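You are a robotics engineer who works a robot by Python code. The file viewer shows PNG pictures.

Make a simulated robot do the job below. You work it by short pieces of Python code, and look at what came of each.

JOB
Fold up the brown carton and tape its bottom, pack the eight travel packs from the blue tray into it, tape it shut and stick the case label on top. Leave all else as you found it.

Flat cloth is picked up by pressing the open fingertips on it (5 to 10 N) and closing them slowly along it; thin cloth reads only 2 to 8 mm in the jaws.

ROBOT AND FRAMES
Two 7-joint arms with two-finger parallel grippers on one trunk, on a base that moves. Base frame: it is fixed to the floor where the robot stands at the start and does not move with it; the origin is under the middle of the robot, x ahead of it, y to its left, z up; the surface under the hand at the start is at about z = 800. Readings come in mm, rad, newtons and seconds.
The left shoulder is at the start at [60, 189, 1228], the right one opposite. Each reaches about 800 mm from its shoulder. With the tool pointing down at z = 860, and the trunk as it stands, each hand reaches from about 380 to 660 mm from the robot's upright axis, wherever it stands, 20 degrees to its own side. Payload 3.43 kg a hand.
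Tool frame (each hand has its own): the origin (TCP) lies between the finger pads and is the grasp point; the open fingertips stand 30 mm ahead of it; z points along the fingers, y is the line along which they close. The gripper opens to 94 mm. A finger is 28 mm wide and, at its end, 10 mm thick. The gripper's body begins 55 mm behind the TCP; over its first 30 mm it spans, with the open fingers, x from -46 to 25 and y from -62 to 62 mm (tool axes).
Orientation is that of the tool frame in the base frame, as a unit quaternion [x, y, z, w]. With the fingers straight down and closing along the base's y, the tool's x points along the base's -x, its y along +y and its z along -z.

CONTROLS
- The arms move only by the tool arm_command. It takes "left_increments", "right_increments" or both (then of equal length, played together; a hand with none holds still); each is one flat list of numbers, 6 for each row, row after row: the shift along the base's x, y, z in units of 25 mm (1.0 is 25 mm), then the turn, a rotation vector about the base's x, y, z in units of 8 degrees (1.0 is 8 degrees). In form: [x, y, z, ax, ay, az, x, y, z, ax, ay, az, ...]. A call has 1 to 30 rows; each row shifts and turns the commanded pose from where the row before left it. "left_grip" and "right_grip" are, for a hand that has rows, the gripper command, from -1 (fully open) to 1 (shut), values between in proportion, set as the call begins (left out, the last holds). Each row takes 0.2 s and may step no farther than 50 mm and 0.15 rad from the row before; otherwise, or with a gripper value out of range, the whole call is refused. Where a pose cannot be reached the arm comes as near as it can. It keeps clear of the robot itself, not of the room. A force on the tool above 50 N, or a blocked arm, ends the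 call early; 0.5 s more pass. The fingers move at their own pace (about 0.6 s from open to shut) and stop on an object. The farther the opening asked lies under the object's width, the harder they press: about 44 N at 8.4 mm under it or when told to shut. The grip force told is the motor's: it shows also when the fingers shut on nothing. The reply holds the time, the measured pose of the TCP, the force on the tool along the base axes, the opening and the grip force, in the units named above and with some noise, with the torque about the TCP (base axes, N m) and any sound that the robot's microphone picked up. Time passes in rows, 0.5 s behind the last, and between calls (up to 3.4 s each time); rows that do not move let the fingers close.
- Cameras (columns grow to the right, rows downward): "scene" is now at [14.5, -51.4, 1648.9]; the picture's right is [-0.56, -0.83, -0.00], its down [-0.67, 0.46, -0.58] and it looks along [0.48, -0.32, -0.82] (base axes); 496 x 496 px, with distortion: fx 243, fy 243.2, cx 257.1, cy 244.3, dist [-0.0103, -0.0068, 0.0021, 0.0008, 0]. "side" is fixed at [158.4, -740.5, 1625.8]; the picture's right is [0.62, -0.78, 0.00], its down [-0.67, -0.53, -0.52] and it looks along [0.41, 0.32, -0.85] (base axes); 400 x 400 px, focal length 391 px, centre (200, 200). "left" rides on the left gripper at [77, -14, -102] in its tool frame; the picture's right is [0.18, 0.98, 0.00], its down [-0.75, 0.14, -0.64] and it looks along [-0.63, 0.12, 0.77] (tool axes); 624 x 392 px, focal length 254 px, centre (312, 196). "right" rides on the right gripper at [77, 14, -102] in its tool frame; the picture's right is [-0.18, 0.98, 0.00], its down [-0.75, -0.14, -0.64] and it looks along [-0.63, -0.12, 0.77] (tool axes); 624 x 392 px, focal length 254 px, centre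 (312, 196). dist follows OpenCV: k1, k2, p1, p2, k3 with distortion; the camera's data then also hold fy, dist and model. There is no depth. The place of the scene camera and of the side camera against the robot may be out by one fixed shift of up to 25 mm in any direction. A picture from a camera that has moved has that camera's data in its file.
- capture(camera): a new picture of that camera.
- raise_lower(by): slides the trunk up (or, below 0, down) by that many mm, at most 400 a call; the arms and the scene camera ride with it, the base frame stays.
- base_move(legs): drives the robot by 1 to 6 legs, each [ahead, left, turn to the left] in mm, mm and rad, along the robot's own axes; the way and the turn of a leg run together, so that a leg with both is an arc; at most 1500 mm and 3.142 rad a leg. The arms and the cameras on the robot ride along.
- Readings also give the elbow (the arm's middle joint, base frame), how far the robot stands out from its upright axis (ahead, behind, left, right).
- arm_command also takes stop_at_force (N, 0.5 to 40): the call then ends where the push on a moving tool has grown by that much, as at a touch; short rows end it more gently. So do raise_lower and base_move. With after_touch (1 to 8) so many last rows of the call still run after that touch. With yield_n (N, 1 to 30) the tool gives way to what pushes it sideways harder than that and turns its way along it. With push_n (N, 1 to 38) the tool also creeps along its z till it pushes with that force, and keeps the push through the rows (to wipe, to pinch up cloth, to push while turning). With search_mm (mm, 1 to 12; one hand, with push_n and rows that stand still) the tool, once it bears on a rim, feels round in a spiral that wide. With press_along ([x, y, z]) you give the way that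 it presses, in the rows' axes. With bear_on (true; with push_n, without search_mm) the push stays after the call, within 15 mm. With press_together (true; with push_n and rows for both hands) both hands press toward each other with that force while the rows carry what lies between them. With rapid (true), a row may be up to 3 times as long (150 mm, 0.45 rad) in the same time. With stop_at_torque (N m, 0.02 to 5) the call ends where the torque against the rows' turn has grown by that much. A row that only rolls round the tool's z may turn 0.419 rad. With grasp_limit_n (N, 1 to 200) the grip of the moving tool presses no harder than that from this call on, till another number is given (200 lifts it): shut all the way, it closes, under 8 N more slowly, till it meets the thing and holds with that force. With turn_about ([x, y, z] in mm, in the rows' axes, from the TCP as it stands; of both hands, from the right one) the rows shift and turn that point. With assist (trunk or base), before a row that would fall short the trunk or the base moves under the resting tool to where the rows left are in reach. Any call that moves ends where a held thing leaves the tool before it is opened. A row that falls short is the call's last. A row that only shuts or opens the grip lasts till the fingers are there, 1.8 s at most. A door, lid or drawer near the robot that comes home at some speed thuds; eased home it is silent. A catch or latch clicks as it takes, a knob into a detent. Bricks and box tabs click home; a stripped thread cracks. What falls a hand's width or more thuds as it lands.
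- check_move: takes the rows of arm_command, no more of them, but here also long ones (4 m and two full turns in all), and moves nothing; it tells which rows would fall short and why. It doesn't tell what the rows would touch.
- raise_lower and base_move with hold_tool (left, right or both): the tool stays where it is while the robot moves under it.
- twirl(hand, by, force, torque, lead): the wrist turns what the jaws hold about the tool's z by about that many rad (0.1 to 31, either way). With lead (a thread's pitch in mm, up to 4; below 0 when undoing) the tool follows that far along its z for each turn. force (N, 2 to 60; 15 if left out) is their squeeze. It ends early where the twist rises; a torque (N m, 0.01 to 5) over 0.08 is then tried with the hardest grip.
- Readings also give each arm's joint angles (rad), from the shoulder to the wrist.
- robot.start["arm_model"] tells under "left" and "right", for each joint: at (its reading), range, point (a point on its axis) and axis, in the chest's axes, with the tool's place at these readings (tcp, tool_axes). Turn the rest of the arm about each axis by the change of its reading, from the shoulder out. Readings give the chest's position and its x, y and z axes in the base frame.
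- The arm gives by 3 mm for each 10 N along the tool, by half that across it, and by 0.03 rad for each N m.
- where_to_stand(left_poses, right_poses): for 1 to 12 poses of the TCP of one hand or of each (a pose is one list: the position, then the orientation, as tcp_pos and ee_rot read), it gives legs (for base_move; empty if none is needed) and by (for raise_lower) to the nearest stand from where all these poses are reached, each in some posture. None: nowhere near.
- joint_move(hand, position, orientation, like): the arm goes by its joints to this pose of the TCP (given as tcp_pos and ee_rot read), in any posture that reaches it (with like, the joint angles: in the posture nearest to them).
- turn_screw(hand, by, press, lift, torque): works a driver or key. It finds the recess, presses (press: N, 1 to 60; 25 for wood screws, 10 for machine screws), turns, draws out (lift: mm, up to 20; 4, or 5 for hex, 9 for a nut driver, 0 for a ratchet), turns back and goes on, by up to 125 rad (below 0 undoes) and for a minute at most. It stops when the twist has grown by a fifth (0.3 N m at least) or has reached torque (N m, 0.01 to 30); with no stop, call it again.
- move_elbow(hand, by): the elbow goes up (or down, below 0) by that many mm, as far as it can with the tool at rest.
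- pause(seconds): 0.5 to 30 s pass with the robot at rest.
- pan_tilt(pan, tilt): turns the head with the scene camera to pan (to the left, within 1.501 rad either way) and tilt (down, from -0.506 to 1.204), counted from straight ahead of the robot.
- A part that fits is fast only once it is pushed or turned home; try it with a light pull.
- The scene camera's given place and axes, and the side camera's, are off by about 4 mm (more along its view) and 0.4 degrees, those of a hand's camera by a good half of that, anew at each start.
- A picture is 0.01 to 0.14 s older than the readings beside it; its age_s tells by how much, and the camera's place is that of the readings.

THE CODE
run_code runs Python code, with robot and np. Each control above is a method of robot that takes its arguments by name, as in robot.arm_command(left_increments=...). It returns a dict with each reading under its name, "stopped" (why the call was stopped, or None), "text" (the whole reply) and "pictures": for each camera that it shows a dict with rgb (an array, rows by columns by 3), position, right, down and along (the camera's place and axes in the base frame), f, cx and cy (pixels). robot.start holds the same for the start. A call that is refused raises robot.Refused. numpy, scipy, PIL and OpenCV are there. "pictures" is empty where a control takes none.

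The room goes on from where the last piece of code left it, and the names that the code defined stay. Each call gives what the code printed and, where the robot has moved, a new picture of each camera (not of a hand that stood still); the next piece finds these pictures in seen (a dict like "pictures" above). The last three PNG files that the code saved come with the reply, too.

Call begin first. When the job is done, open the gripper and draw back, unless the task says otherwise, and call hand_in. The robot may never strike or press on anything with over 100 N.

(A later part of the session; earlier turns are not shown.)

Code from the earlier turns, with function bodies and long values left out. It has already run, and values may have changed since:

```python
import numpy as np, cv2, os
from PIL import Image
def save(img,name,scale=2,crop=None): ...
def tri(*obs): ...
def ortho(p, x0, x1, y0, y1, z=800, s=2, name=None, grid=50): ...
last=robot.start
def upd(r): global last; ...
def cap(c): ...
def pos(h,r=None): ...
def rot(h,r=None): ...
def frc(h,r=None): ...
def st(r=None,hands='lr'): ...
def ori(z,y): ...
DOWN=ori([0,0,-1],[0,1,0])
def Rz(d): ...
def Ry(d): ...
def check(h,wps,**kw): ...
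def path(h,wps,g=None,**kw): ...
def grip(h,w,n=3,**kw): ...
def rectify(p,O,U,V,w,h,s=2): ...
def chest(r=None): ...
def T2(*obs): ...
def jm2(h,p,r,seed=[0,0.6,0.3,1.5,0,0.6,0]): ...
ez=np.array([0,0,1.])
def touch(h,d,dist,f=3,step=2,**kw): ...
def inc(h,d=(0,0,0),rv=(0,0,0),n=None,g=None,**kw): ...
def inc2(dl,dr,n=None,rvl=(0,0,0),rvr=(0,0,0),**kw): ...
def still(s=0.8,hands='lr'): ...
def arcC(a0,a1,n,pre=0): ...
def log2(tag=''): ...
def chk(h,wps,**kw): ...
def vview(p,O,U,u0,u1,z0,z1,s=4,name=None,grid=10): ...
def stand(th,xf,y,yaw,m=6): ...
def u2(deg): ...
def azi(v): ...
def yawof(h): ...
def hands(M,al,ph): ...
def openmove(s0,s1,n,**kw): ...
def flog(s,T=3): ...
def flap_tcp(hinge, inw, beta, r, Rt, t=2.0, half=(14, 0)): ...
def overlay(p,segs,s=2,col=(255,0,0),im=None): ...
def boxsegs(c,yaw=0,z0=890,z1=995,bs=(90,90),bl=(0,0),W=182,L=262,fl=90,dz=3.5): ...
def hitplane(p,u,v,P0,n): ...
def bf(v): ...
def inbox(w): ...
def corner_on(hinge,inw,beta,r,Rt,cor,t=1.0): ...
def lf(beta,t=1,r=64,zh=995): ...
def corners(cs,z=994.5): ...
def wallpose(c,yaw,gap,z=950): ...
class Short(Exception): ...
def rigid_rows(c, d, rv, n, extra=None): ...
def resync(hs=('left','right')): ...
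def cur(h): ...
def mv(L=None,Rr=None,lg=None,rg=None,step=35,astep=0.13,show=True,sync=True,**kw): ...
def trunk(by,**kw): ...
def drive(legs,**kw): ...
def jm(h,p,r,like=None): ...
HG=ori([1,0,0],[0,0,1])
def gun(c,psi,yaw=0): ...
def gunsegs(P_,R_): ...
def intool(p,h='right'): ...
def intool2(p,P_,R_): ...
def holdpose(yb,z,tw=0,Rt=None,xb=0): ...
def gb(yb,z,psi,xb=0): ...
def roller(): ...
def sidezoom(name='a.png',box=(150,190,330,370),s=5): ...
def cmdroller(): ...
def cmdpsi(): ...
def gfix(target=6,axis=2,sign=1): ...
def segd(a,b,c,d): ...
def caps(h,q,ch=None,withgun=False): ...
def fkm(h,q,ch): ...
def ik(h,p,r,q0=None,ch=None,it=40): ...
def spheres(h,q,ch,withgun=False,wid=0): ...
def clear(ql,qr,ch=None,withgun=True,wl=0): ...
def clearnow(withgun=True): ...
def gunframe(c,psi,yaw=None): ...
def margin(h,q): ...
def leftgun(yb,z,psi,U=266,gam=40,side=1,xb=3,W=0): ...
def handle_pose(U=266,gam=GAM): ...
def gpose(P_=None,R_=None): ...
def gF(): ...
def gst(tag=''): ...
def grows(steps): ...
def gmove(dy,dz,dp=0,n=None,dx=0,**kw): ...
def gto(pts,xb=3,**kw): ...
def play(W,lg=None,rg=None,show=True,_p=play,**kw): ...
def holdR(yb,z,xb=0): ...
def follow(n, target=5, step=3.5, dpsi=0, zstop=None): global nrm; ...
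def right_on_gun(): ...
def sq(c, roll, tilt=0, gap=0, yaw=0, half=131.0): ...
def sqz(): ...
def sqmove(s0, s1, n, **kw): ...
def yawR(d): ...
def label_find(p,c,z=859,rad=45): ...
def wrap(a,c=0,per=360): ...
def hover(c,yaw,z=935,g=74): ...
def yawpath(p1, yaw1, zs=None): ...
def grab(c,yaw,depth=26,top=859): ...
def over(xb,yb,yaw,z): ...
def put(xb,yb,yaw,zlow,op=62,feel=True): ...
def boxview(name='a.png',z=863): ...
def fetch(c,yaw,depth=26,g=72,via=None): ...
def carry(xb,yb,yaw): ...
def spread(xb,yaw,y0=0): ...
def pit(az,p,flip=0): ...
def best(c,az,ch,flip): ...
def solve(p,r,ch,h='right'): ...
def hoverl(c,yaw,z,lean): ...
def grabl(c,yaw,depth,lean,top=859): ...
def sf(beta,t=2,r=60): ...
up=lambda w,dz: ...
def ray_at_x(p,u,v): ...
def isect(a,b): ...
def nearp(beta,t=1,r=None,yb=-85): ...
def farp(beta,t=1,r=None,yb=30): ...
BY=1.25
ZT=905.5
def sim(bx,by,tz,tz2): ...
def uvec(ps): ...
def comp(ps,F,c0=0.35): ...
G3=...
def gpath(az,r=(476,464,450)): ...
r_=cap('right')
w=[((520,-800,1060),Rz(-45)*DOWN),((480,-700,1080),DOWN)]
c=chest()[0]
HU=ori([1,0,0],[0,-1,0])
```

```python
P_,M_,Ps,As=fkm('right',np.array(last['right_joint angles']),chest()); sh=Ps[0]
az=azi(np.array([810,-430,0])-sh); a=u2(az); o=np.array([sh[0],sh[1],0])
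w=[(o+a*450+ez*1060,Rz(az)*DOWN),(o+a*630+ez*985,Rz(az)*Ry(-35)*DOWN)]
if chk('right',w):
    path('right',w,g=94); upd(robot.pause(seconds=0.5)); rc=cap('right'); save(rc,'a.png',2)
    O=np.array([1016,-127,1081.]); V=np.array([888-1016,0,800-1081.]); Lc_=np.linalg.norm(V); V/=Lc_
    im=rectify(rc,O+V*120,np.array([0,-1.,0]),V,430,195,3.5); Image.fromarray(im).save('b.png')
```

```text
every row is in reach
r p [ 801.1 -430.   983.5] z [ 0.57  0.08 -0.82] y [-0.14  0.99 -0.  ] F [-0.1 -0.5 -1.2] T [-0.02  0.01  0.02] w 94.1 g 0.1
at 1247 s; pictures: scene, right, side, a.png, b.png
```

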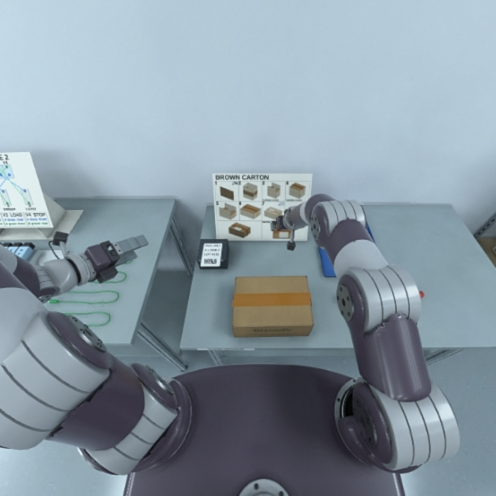

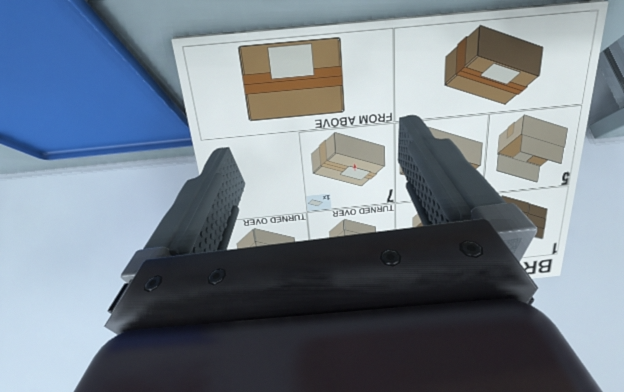

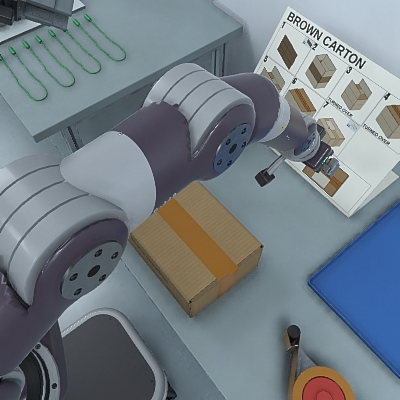

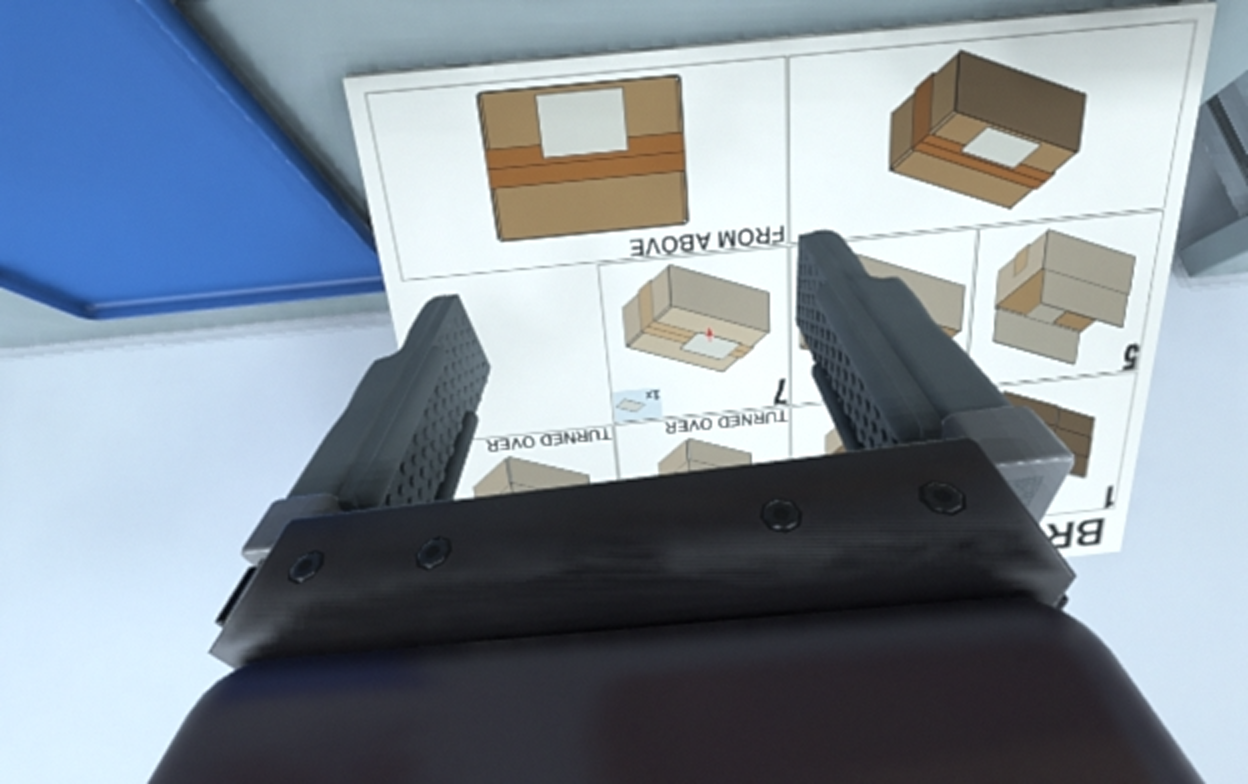

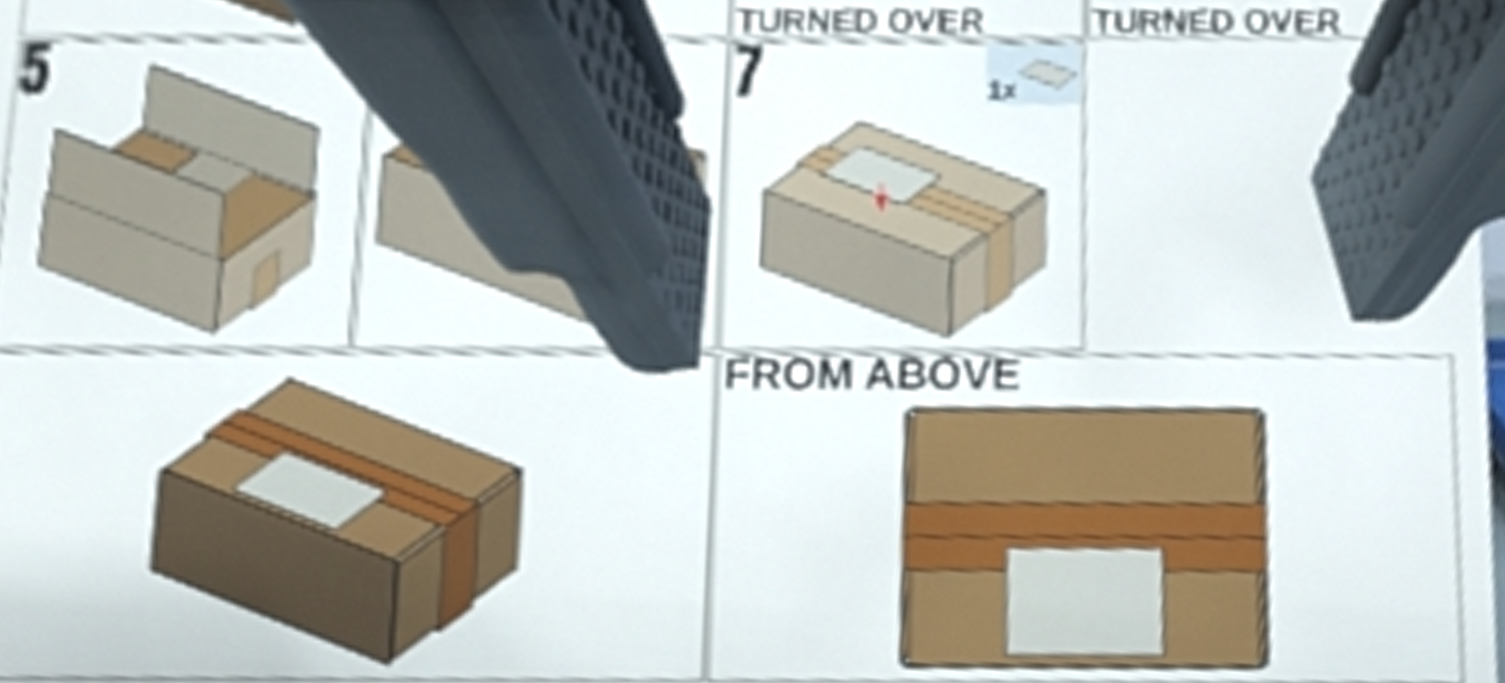

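```python
w=[(o+a*450+ez*1060,Rz(az)*DOWN),((480,-650,1080),DOWN)]
if chk('right',w): path('right',w,show=False)
R_a=rot('left')
w=[((620,-40,1040),R_a)]
if chk('left',w):
    path('left',w,g=94); upd(robot.pause(seconds=0.5)); la=cap('left'); save(la,'a.png',2); print(la['position'],last['left_joint angles'])
R_b=Rz(-15)*Ry(8)*HG
w=[((640,-70,930),R_b)]
if chk('left',w):
    path('left',w,step=25); upd(robot.pause(seconds=0.5)); lb=cap('left'); save(lb,'b.png',2); print(lb['position'],last['left_joint angles'])
```

```text
every row is in reach
every row is in reach
l p [ 622.7  -38.7 1037.7] z [ 0.75 -0.48 -0.45] y [ 0.01 -0.67  0.74] F [ 0.5 -1.  -0.2] T [-0.02 -0.08  0.02] w 94.1 g 0.0
[ 596.75   62.92 1112.5 ] [0.607, 0.688, 0.691, 1.546, -1.295, -1.03, -1.93]
every row is in reach
l p [640.1 -68.5 929.3] z [ 0.96 -0.26 -0.14] y [ 0.13 -0.04  0.99] F [-0.2  0.4 -0.8] T [-0.01  0.02 -0.02] w 94.1 g 0.0
[560.38  31.53 930.2 ] [0.445, 1.204, 0.771, 1.241, -0.705, -1.487, -1.621]
at 1256 s; pictures: scene, right, left, side, a.png, b.png
```

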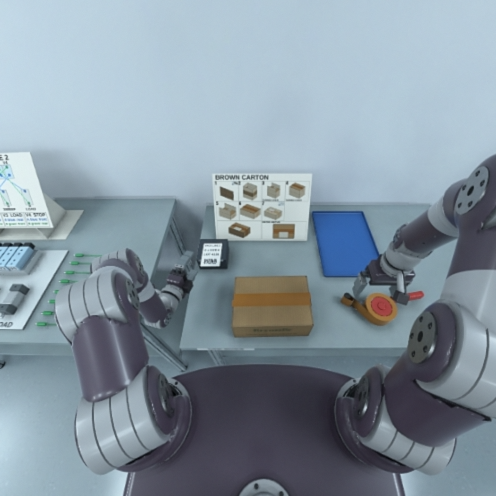

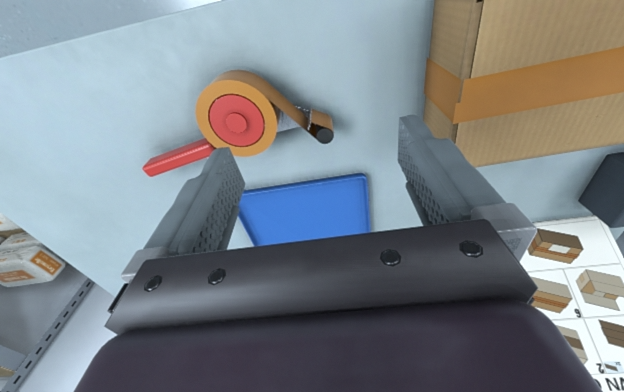

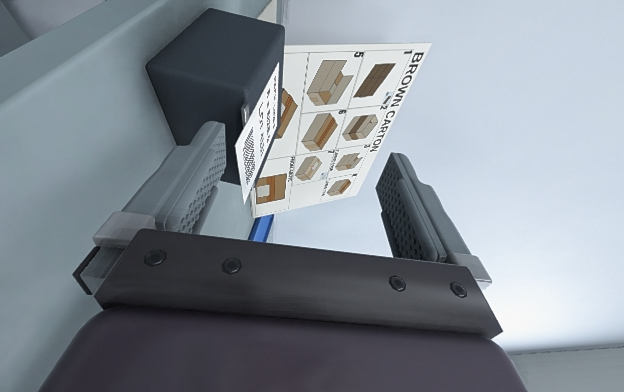

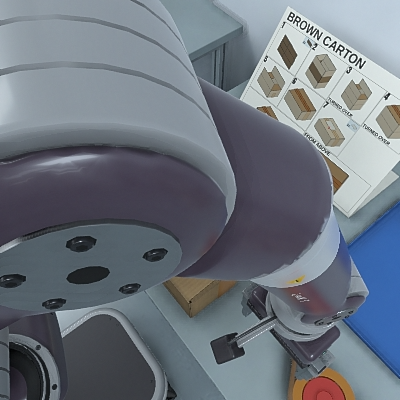

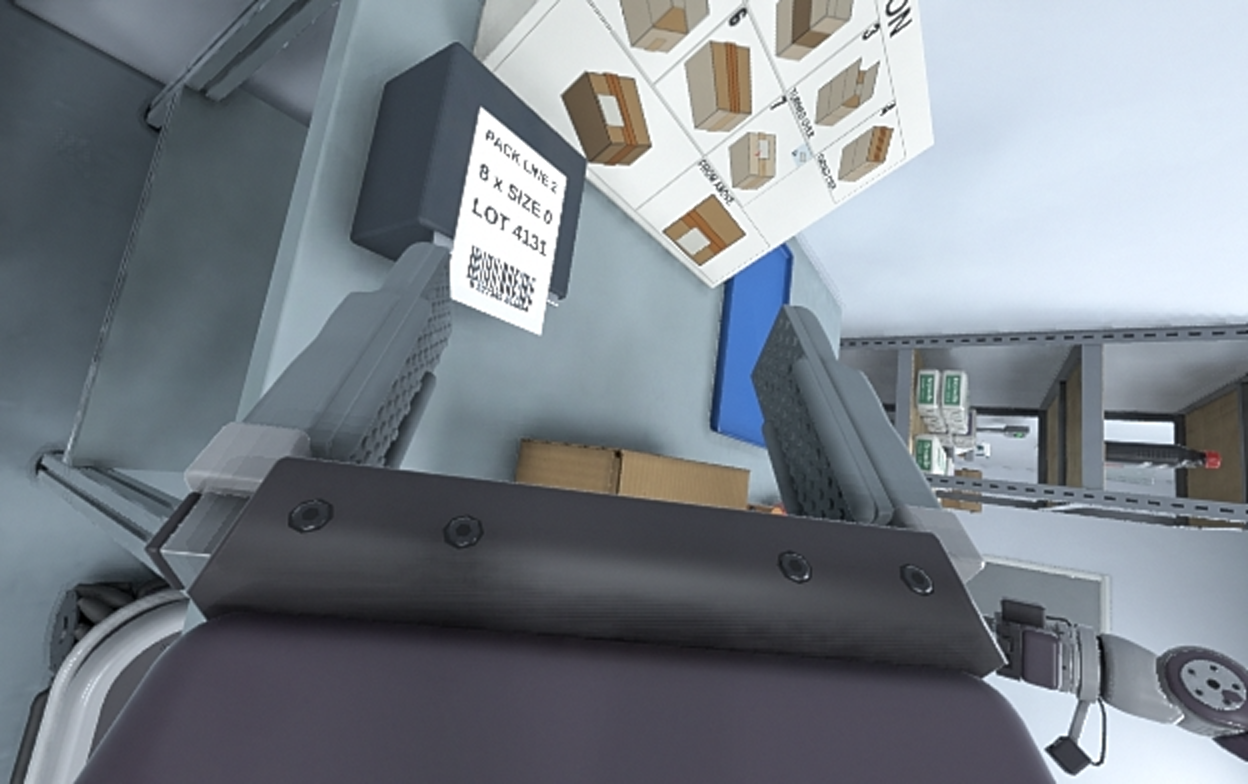

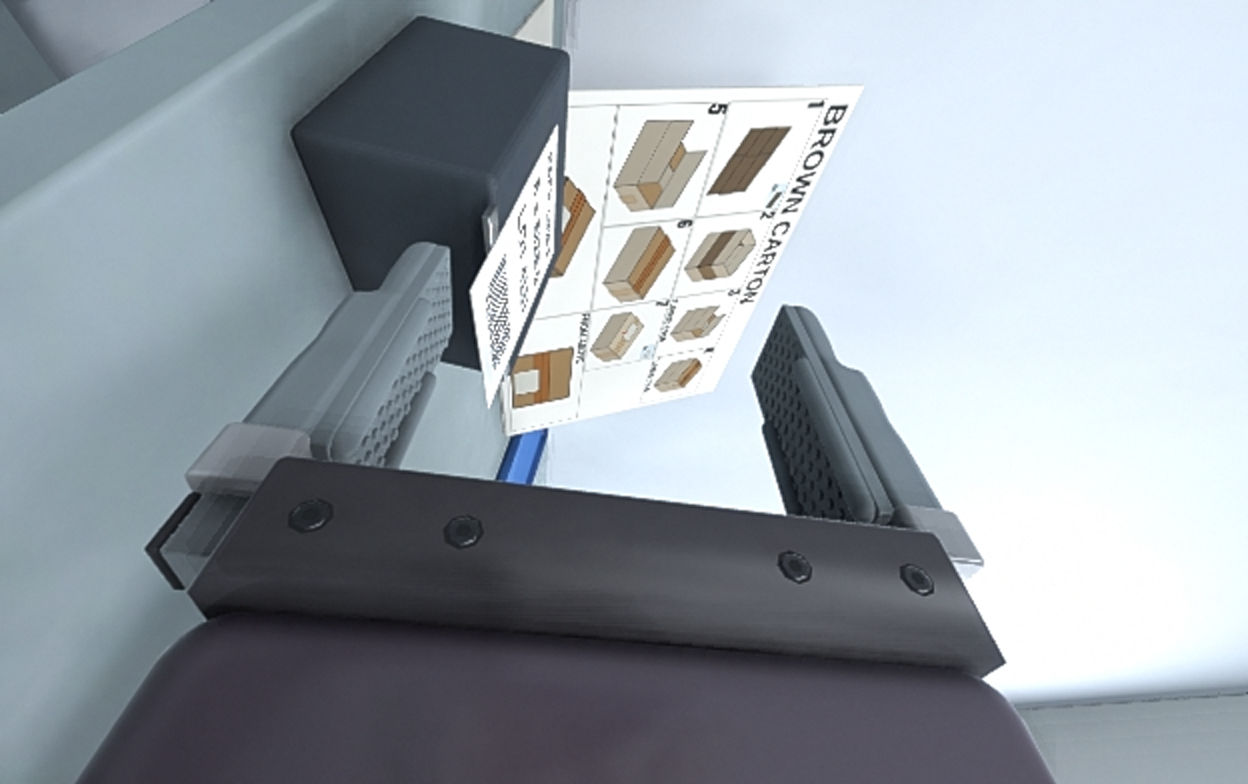

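```python
obs={'NL':((450,297),(470,291)),'NR':((541,335),(489,406)),'FL':((481,108),(558,125)),'FR':((567,175),(555,258))}
LK={}
for k,(a_,b_) in obs.items():
    X,res=tri((la,a_[0]/2-0.25,a_[1]/2-0.25),(lb,b_[0]/2-0.25,b_[1]/2-0.25)); LK[k]=X; print(k,X.round(1),res)
for k,(a_,b_) in {'disp top NL':((421,218),(492,176)),'disp bottom NL':((351,238),(291,132)),'disp top FL':((457,41),(570,50)),'plate NL':((433,242),(484,216))}.items():
    print(k,tri((la,a_[0]/2,a_[1]/2),(lb,b_[0]/2,b_[1]/2)))
a=cv2.resize(la['rgb'][20:190,160:320],None,fx=6,fy=6,interpolation=cv2.INTER_CUBIC); b=cv2.resize(lb['rgb'][45:215,180:320],None,fx=6,fy=6,interpolation=cv2.INTER_CUBIC)
Image.fromarray(np.hstack([a,b])).save('a.png')
```

```text
NL [679.6 -96.8 872.4] [0.0, 0.0]
NR [ 680.  -168.2  873.4] [0.3, 0.3]
FL [792.3 -93.  873. ] [1.3, 1.3]
FR [ 794.  -170.2  873.6] [3.7, 3.7]
disp top NL (array([713.71, -73.64, 870.1 ]), [1.1, 1.1])
disp bottom NL (array([713.55, -74.  , 799.06]), [2.0, 2.0])
disp top FL (array([818.82, -71.8 , 871.16]), [1.2, 1.2])
plate NL (array([704.74, -83.51, 869.6 ]), [1.3, 1.3])
at 1256 s; pictures: a.png
```

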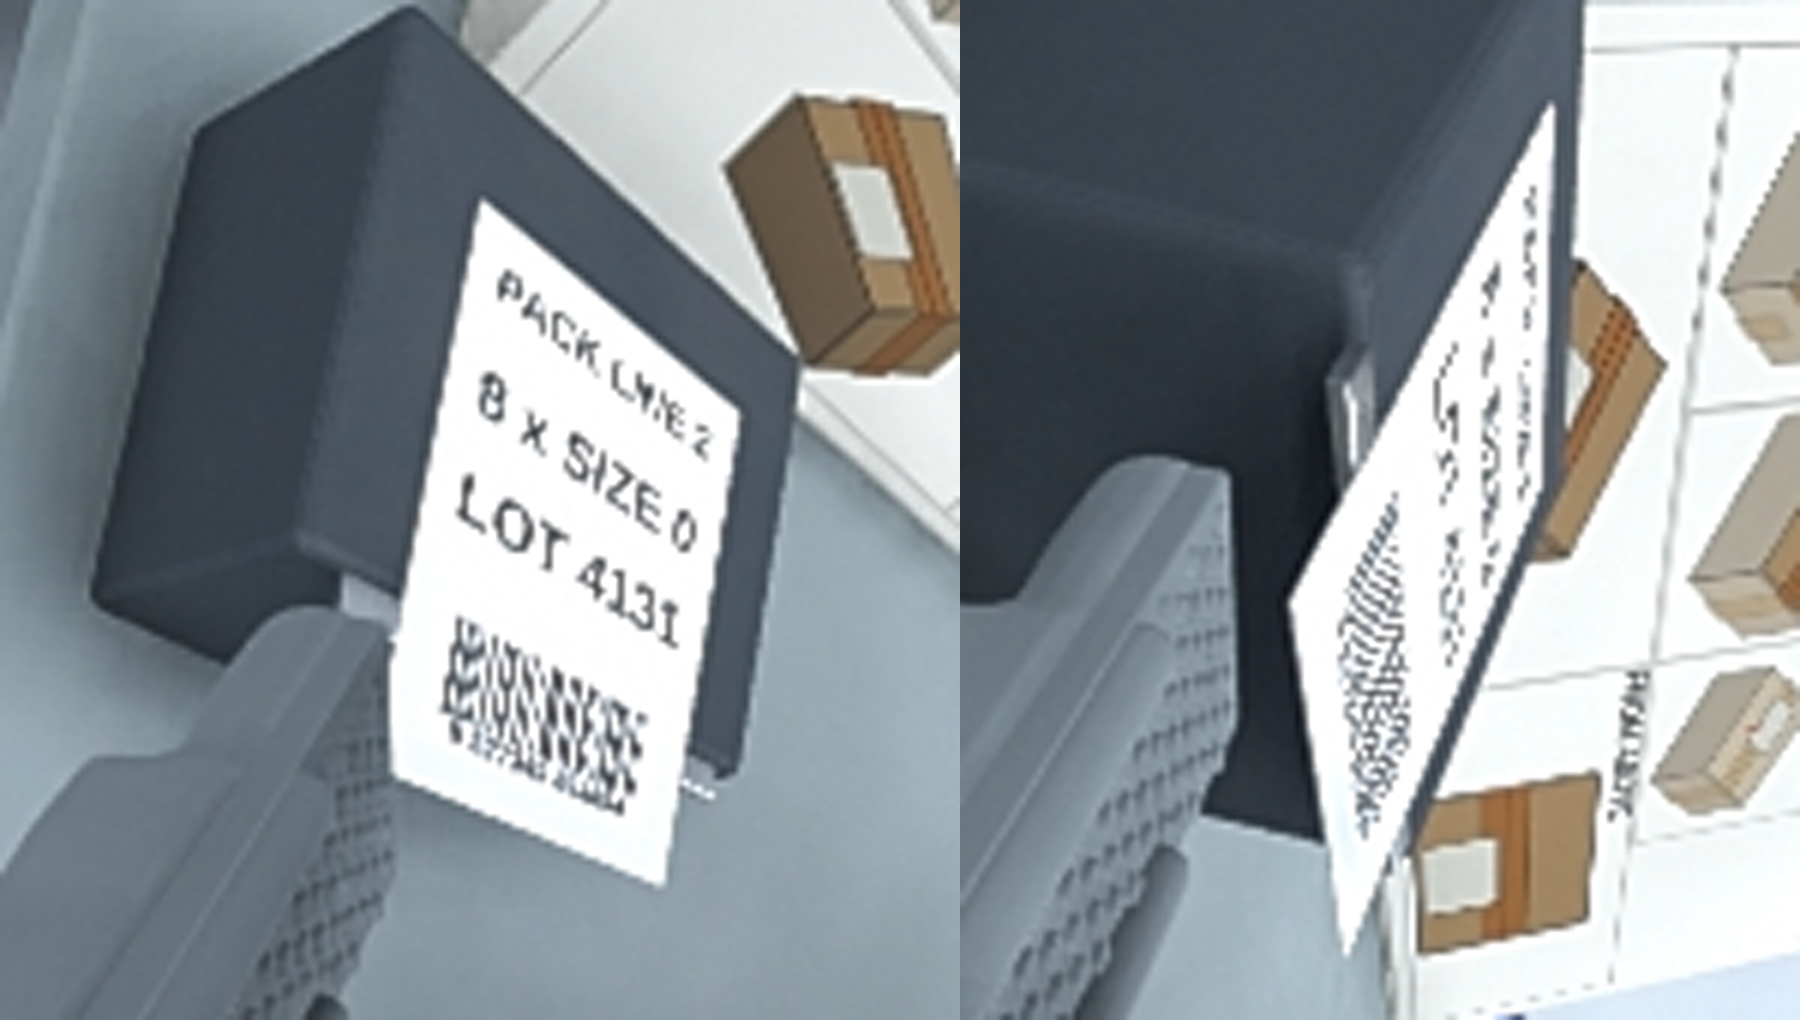

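```python
LY=-132.2; LZ=872.7
def laypose(th,depth=16,yb0=4,xb=-45,zgap=0):
    # far edge of the label at yb0-56 on the top; hand comes from the left, pitched down by th
    Rt=Rz(BY)*Rz(-90)*Ry(th)*HG; far=bf([xb,yb0-56,ZT+0.5+zgap])
    return far-Rt.apply([0,0,112-depth+30]),Rt
w=[((600,LY,910),HG),((625,LY,LZ),HG)]
w2=[((666,LY,LZ),HG),((600,LY,LZ+10),HG),((560,LY,1000),HG),((520,-200,1020),Rz(-45)*Ry(8)*HG),laypose(15,zgap=40),laypose(15)]
print(laypose(15)[0].round(1))
if chk('left',w+w2):
    path('left',w[:1],g=24,step=20,show=False)
    r=path('left',w[1:],step=5,stop_at_force=3); upd(robot.pause(seconds=0.5)); st(None,'l'); print(last['left_joint angles'])
    lc=cap('left'); P4=[np.array(v) for v in [(679.7,-94.7,LZ),(679.7,-169.7,LZ),(792,-169.7,LZ),(792,-94.7,LZ)]]
    Image.fromarray(overlay(lc,[(P4[i],P4[(i+1)%4]) for i in range(4)],4)[0:1100,700:1800]).save('a.png')
```

```text
[ 478.8 -300.8  938.6]
every row is in reach
l p [ 626.4 -132.1  872.3] z [ 1. -0. -0.] y [ 0. -0.  1.] F [-0.3  0.2 -0.2] T [ 0.01 -0.01 -0.02] w 23.9 g 0.1
l p [ 626.3 -132.2  872.3] z [ 1. -0. -0.] y [ 0. -0.  1.] F [-0.6 -0.4 -0.3] T [-0.01  0.02  0.  ] w 23.9 g 0.0
[0.049, 1.52, 0.778, 1.009, -0.054, -1.737, -1.583]
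at 1261 s; pictures: scene, left, side, a.png
```

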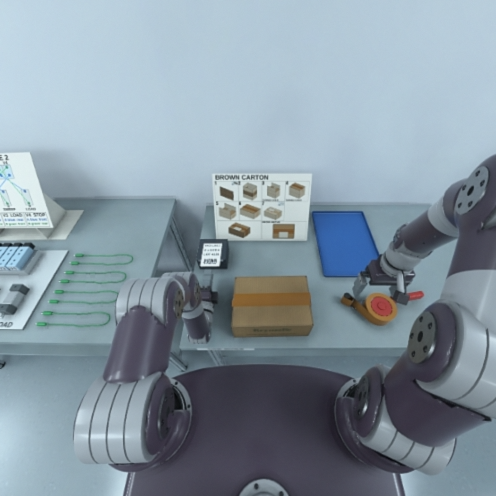

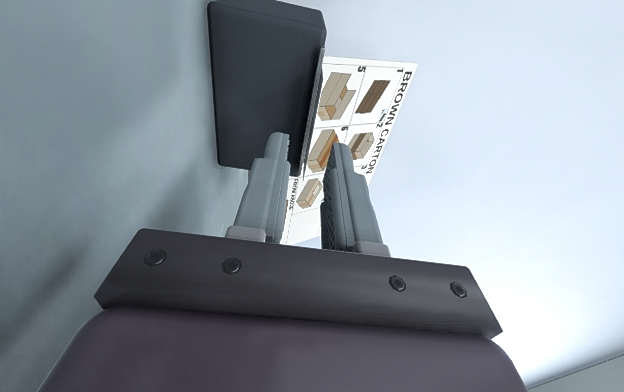

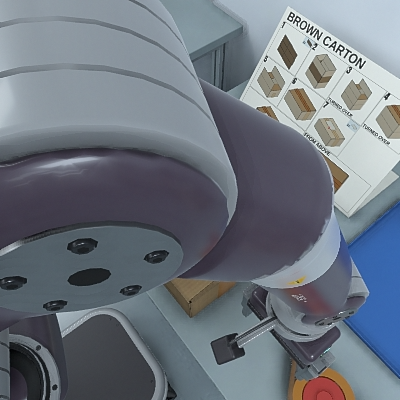

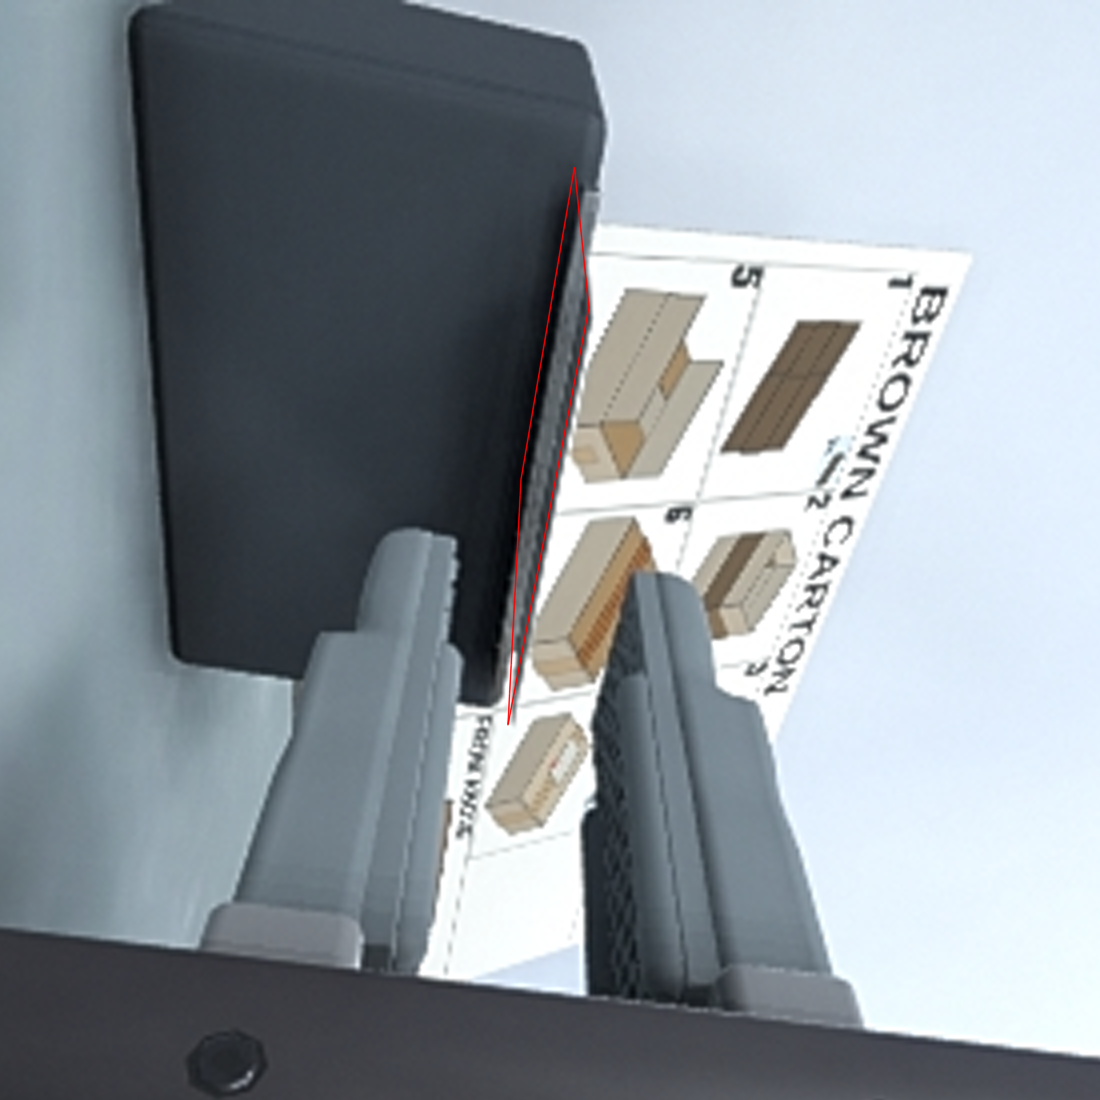

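```python
r=path('left',[((658,LY,LZ+0.8),HG)],step=4,stop_at_force=3); upd(robot.pause(seconds=0.5)); st(None,'l')
ld=cap('left'); a=cv2.resize(ld['rgb'][0:260,230:400],None,fx=5,fy=5,interpolation=cv2.INTER_CUBIC)
b=overlay(ld,[(P4[i],P4[(i+1)%4]) for i in range(4)],5)[0:1300,1150:2000]
Image.fromarray(np.hstack([a,b])).save('a.png')
```

```text
l p [ 658.2 -132.4  874.9] z [ 1. -0. -0.] y [ 0. -0.  1.] F [0.1 0.4 0.1] T [-0.02 -0.01  0.02] w 23.9 g 0.1
l p [ 658.1 -132.3  874.9] z [ 1. -0. -0.] y [ 0. -0.  1.] F [ 0.4 -0.7 -0.2] T [ 0.02 -0.01 -0.02] w 23.9 g 0.1
at 1264 s; pictures: scene, left, side, a.png
```

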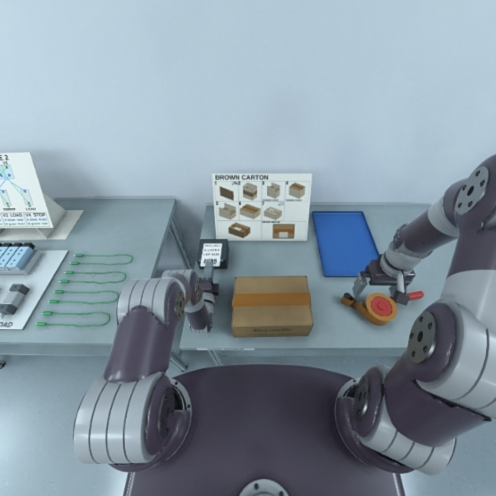

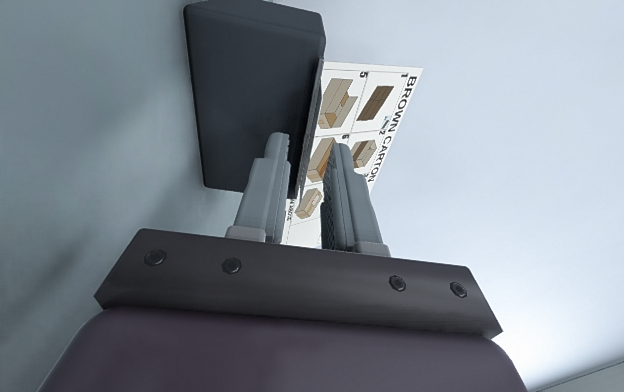

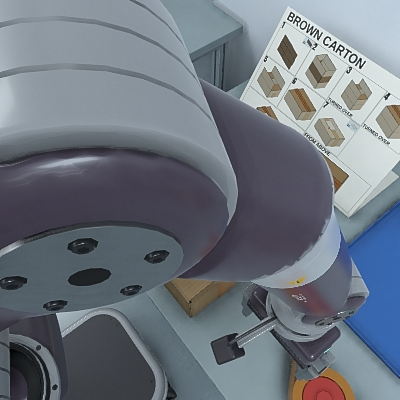

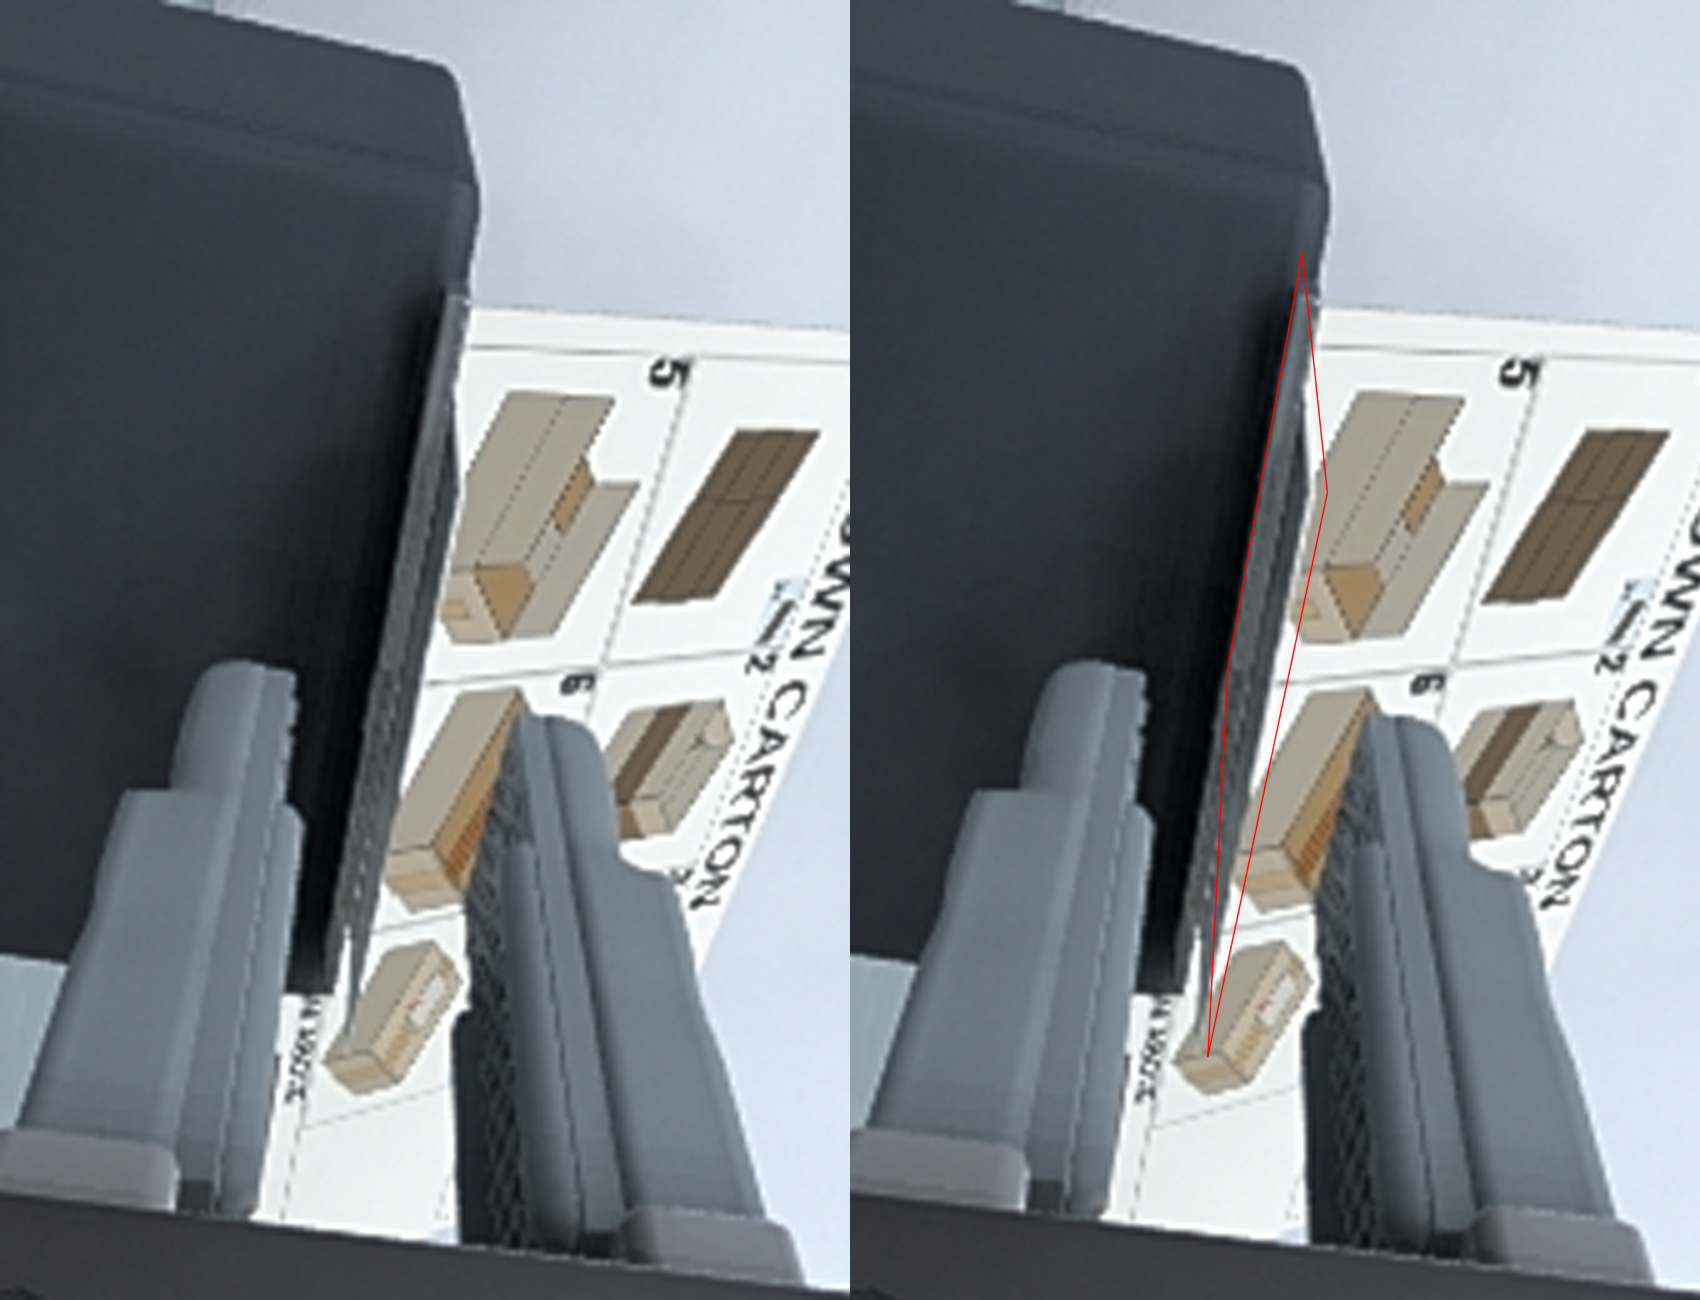

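```python
P_,R_=pos('left'),rot('left'); S=[]
for sy in (-12,12):
    Q=[P_+R_.apply([sx,sy,sz]) for sx,sz in ((14,30),(-14,30),(-14,-20),(14,-20))]; S+=[(Q[i],Q[(i+1)%4]) for i in range(4)]
b=overlay(ld,S,8); b=overlay(ld,[(P_+R_.apply([37.5,0,21.6]),P_+R_.apply([-37.5,0,21.6]))],8,(0,255,0),b)
Image.fromarray(b[600:1900,1900:3000]).save('a.png')
```

```text
at 1264 s; pictures: a.png
```

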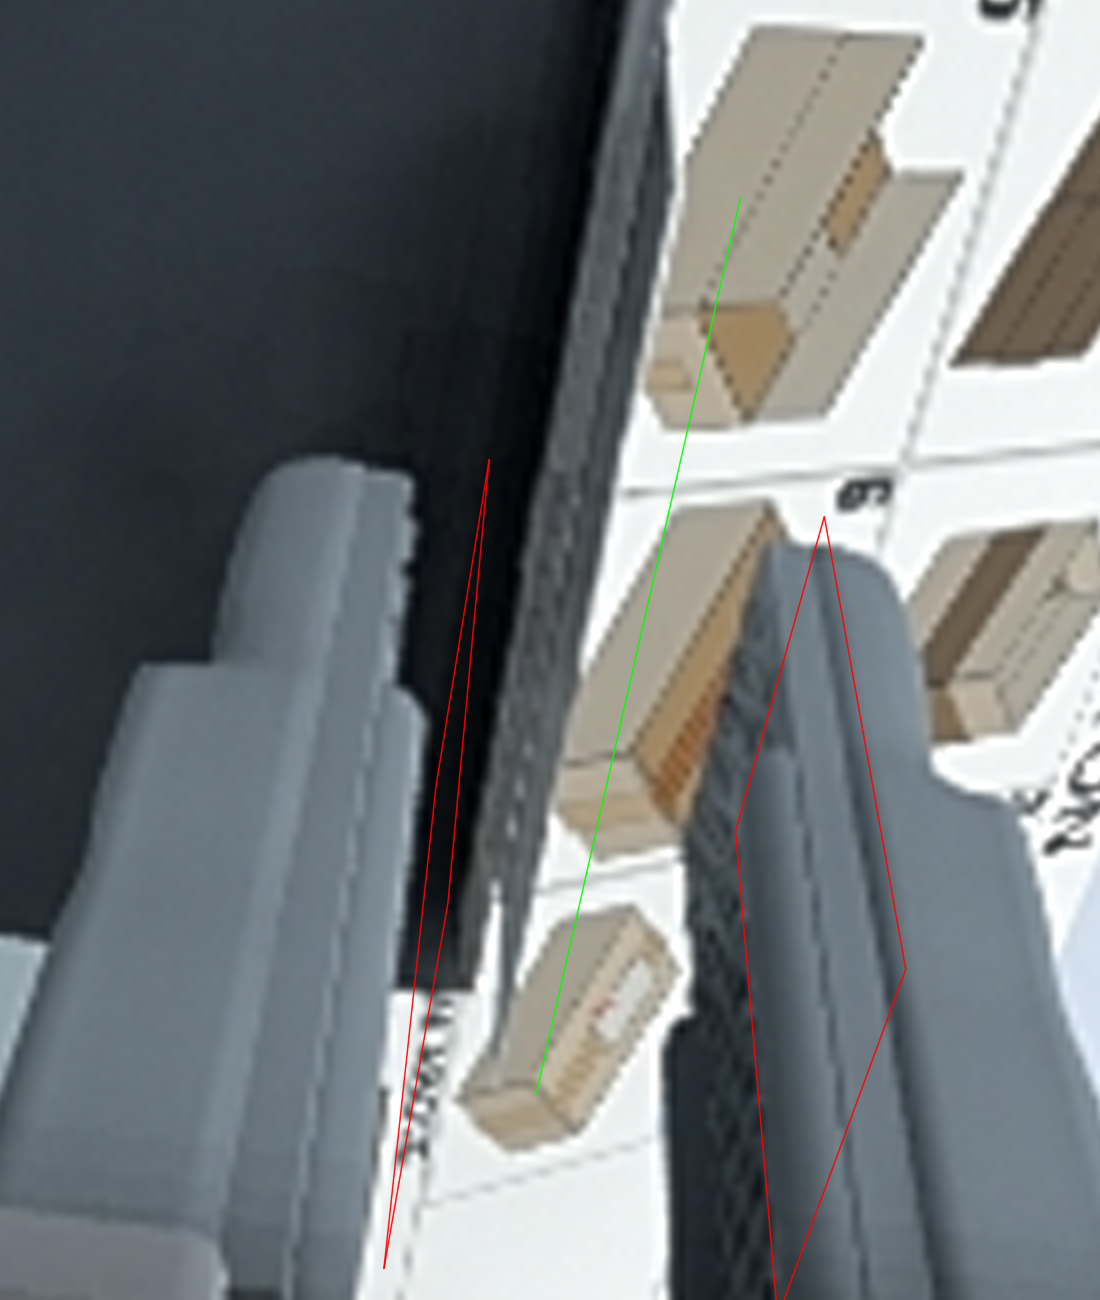

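```python
r=inc('left',(8.5,0,0),n=4,stop_at_force=3)
grip('left',8,2,show=False); grip('left',0,6,grasp_limit_n=25); upd(robot.pause(seconds=0.5)); st(None,'l')
le=cap('left'); save(le,'a.png',5,(230,0,400,260)); GL0=(pos('left'),rot('left'))
```

```text
l p [ 666.5 -131.7  873.7] z [ 1. -0. -0.] y [ 0. -0.  1.] F [ 0.2 -0.4  0.4] T [-0.02  0.01  0.  ] w 23.9 g 0.0
l p [ 665.5 -132.1  876. ] z [1.   0.01 0.  ] y [-0.  0.  1.] F [-0.7  0.8  2.8] T [ 0.02 -0.07 -0.01] w 0.1 g 40.0
l p [ 665.5 -132.1  876.1] z [1.   0.01 0.  ] y [-0.  0.  1.] F [-0.1  1.5  2.7] T [ 0.02 -0.01 -0.01] w 0.1 g 40.6
at 1268 s; pictures: scene, left, side, a.png
```

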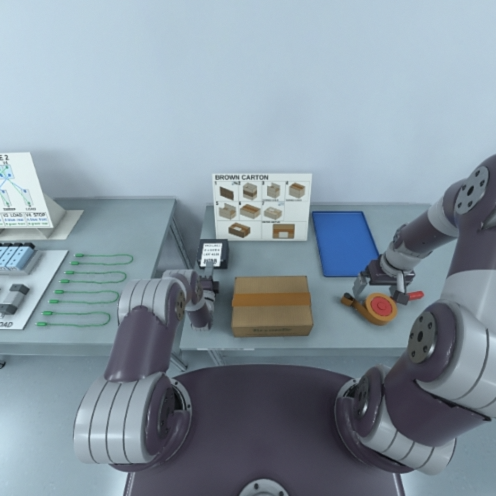

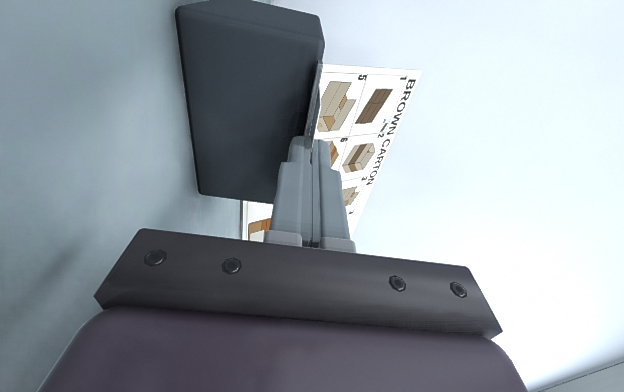

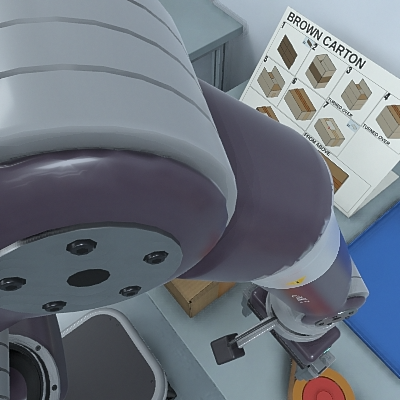

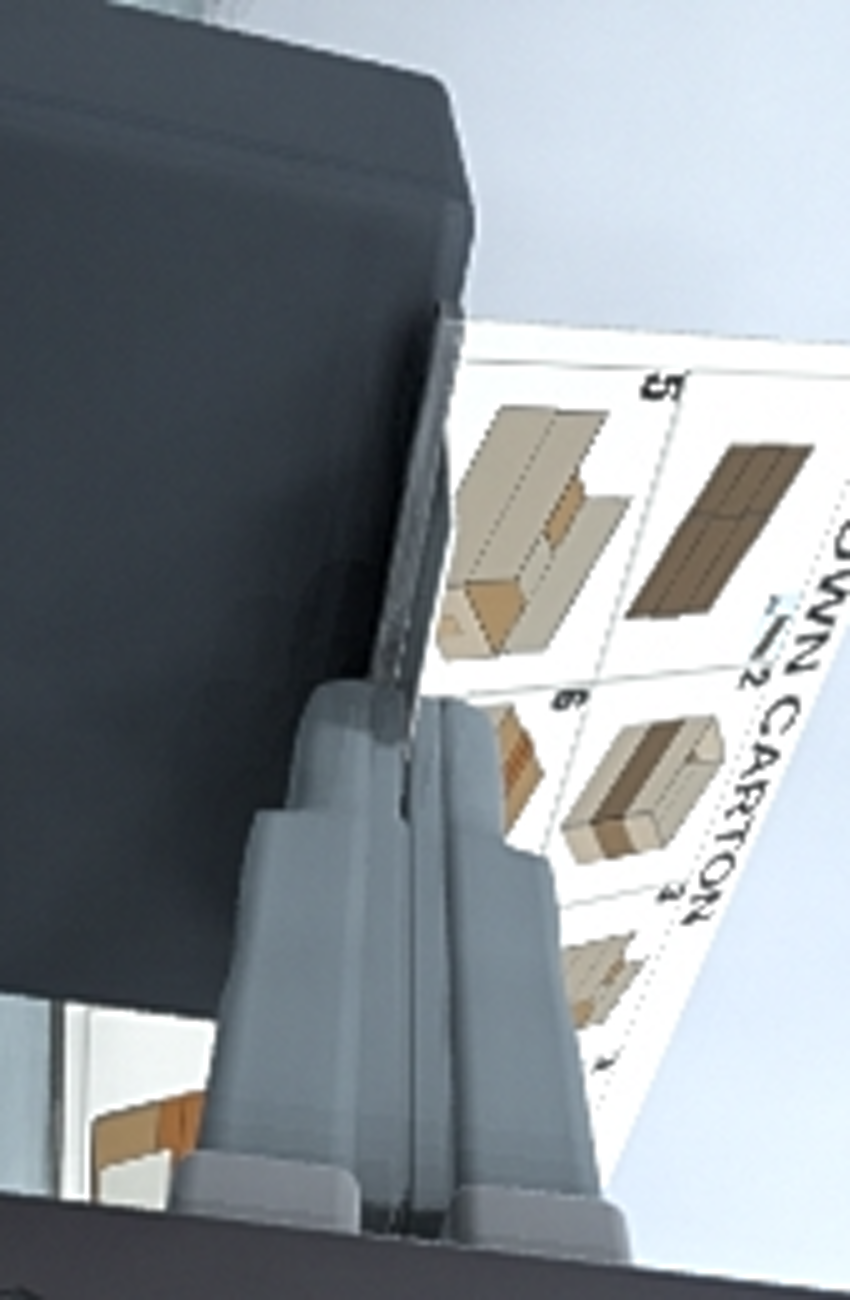

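```python
r=inc('left',(0,0,2.5),n=2)
for k in range(4):
    r=inc('left',(-2.5,0,0.8),n=2,show=False); print(pos('left').round(1),frc('left').round(1),r['stopped'],[l_ for l_ in r['text'].split('\n') if 'heard' in l_])
    if np.linalg.norm(frc('left'))>12: break
le=cap('left'); save(le,'a.png',5,(230,0,400,260)); save(cap('scene'),'b.png',8,(170,220,260,320))
```

```text
l p [ 667.  -131.9  877.3] z [ 1.  0. -0.] y [0. 0. 1.] F [ 0.5 -0.3 -0.1] T [ 0.07  0.01 -0.02] w 0.1 g 40.3
[ 662.8 -132.2  876.4] [ 0.5 -0.4 -0.2] None []
[ 662.5 -131.3  877.2] [-0.9 -0.6 -0.1] None []
[ 658.9 -132.1  876.9] [ 0.1 -0.4  1.1] None []
[ 656.7 -132.4  878.2] [-0.6  0.2 -0.7] None []
at 1271 s; pictures: scene, left, side, a.png, b.png
```

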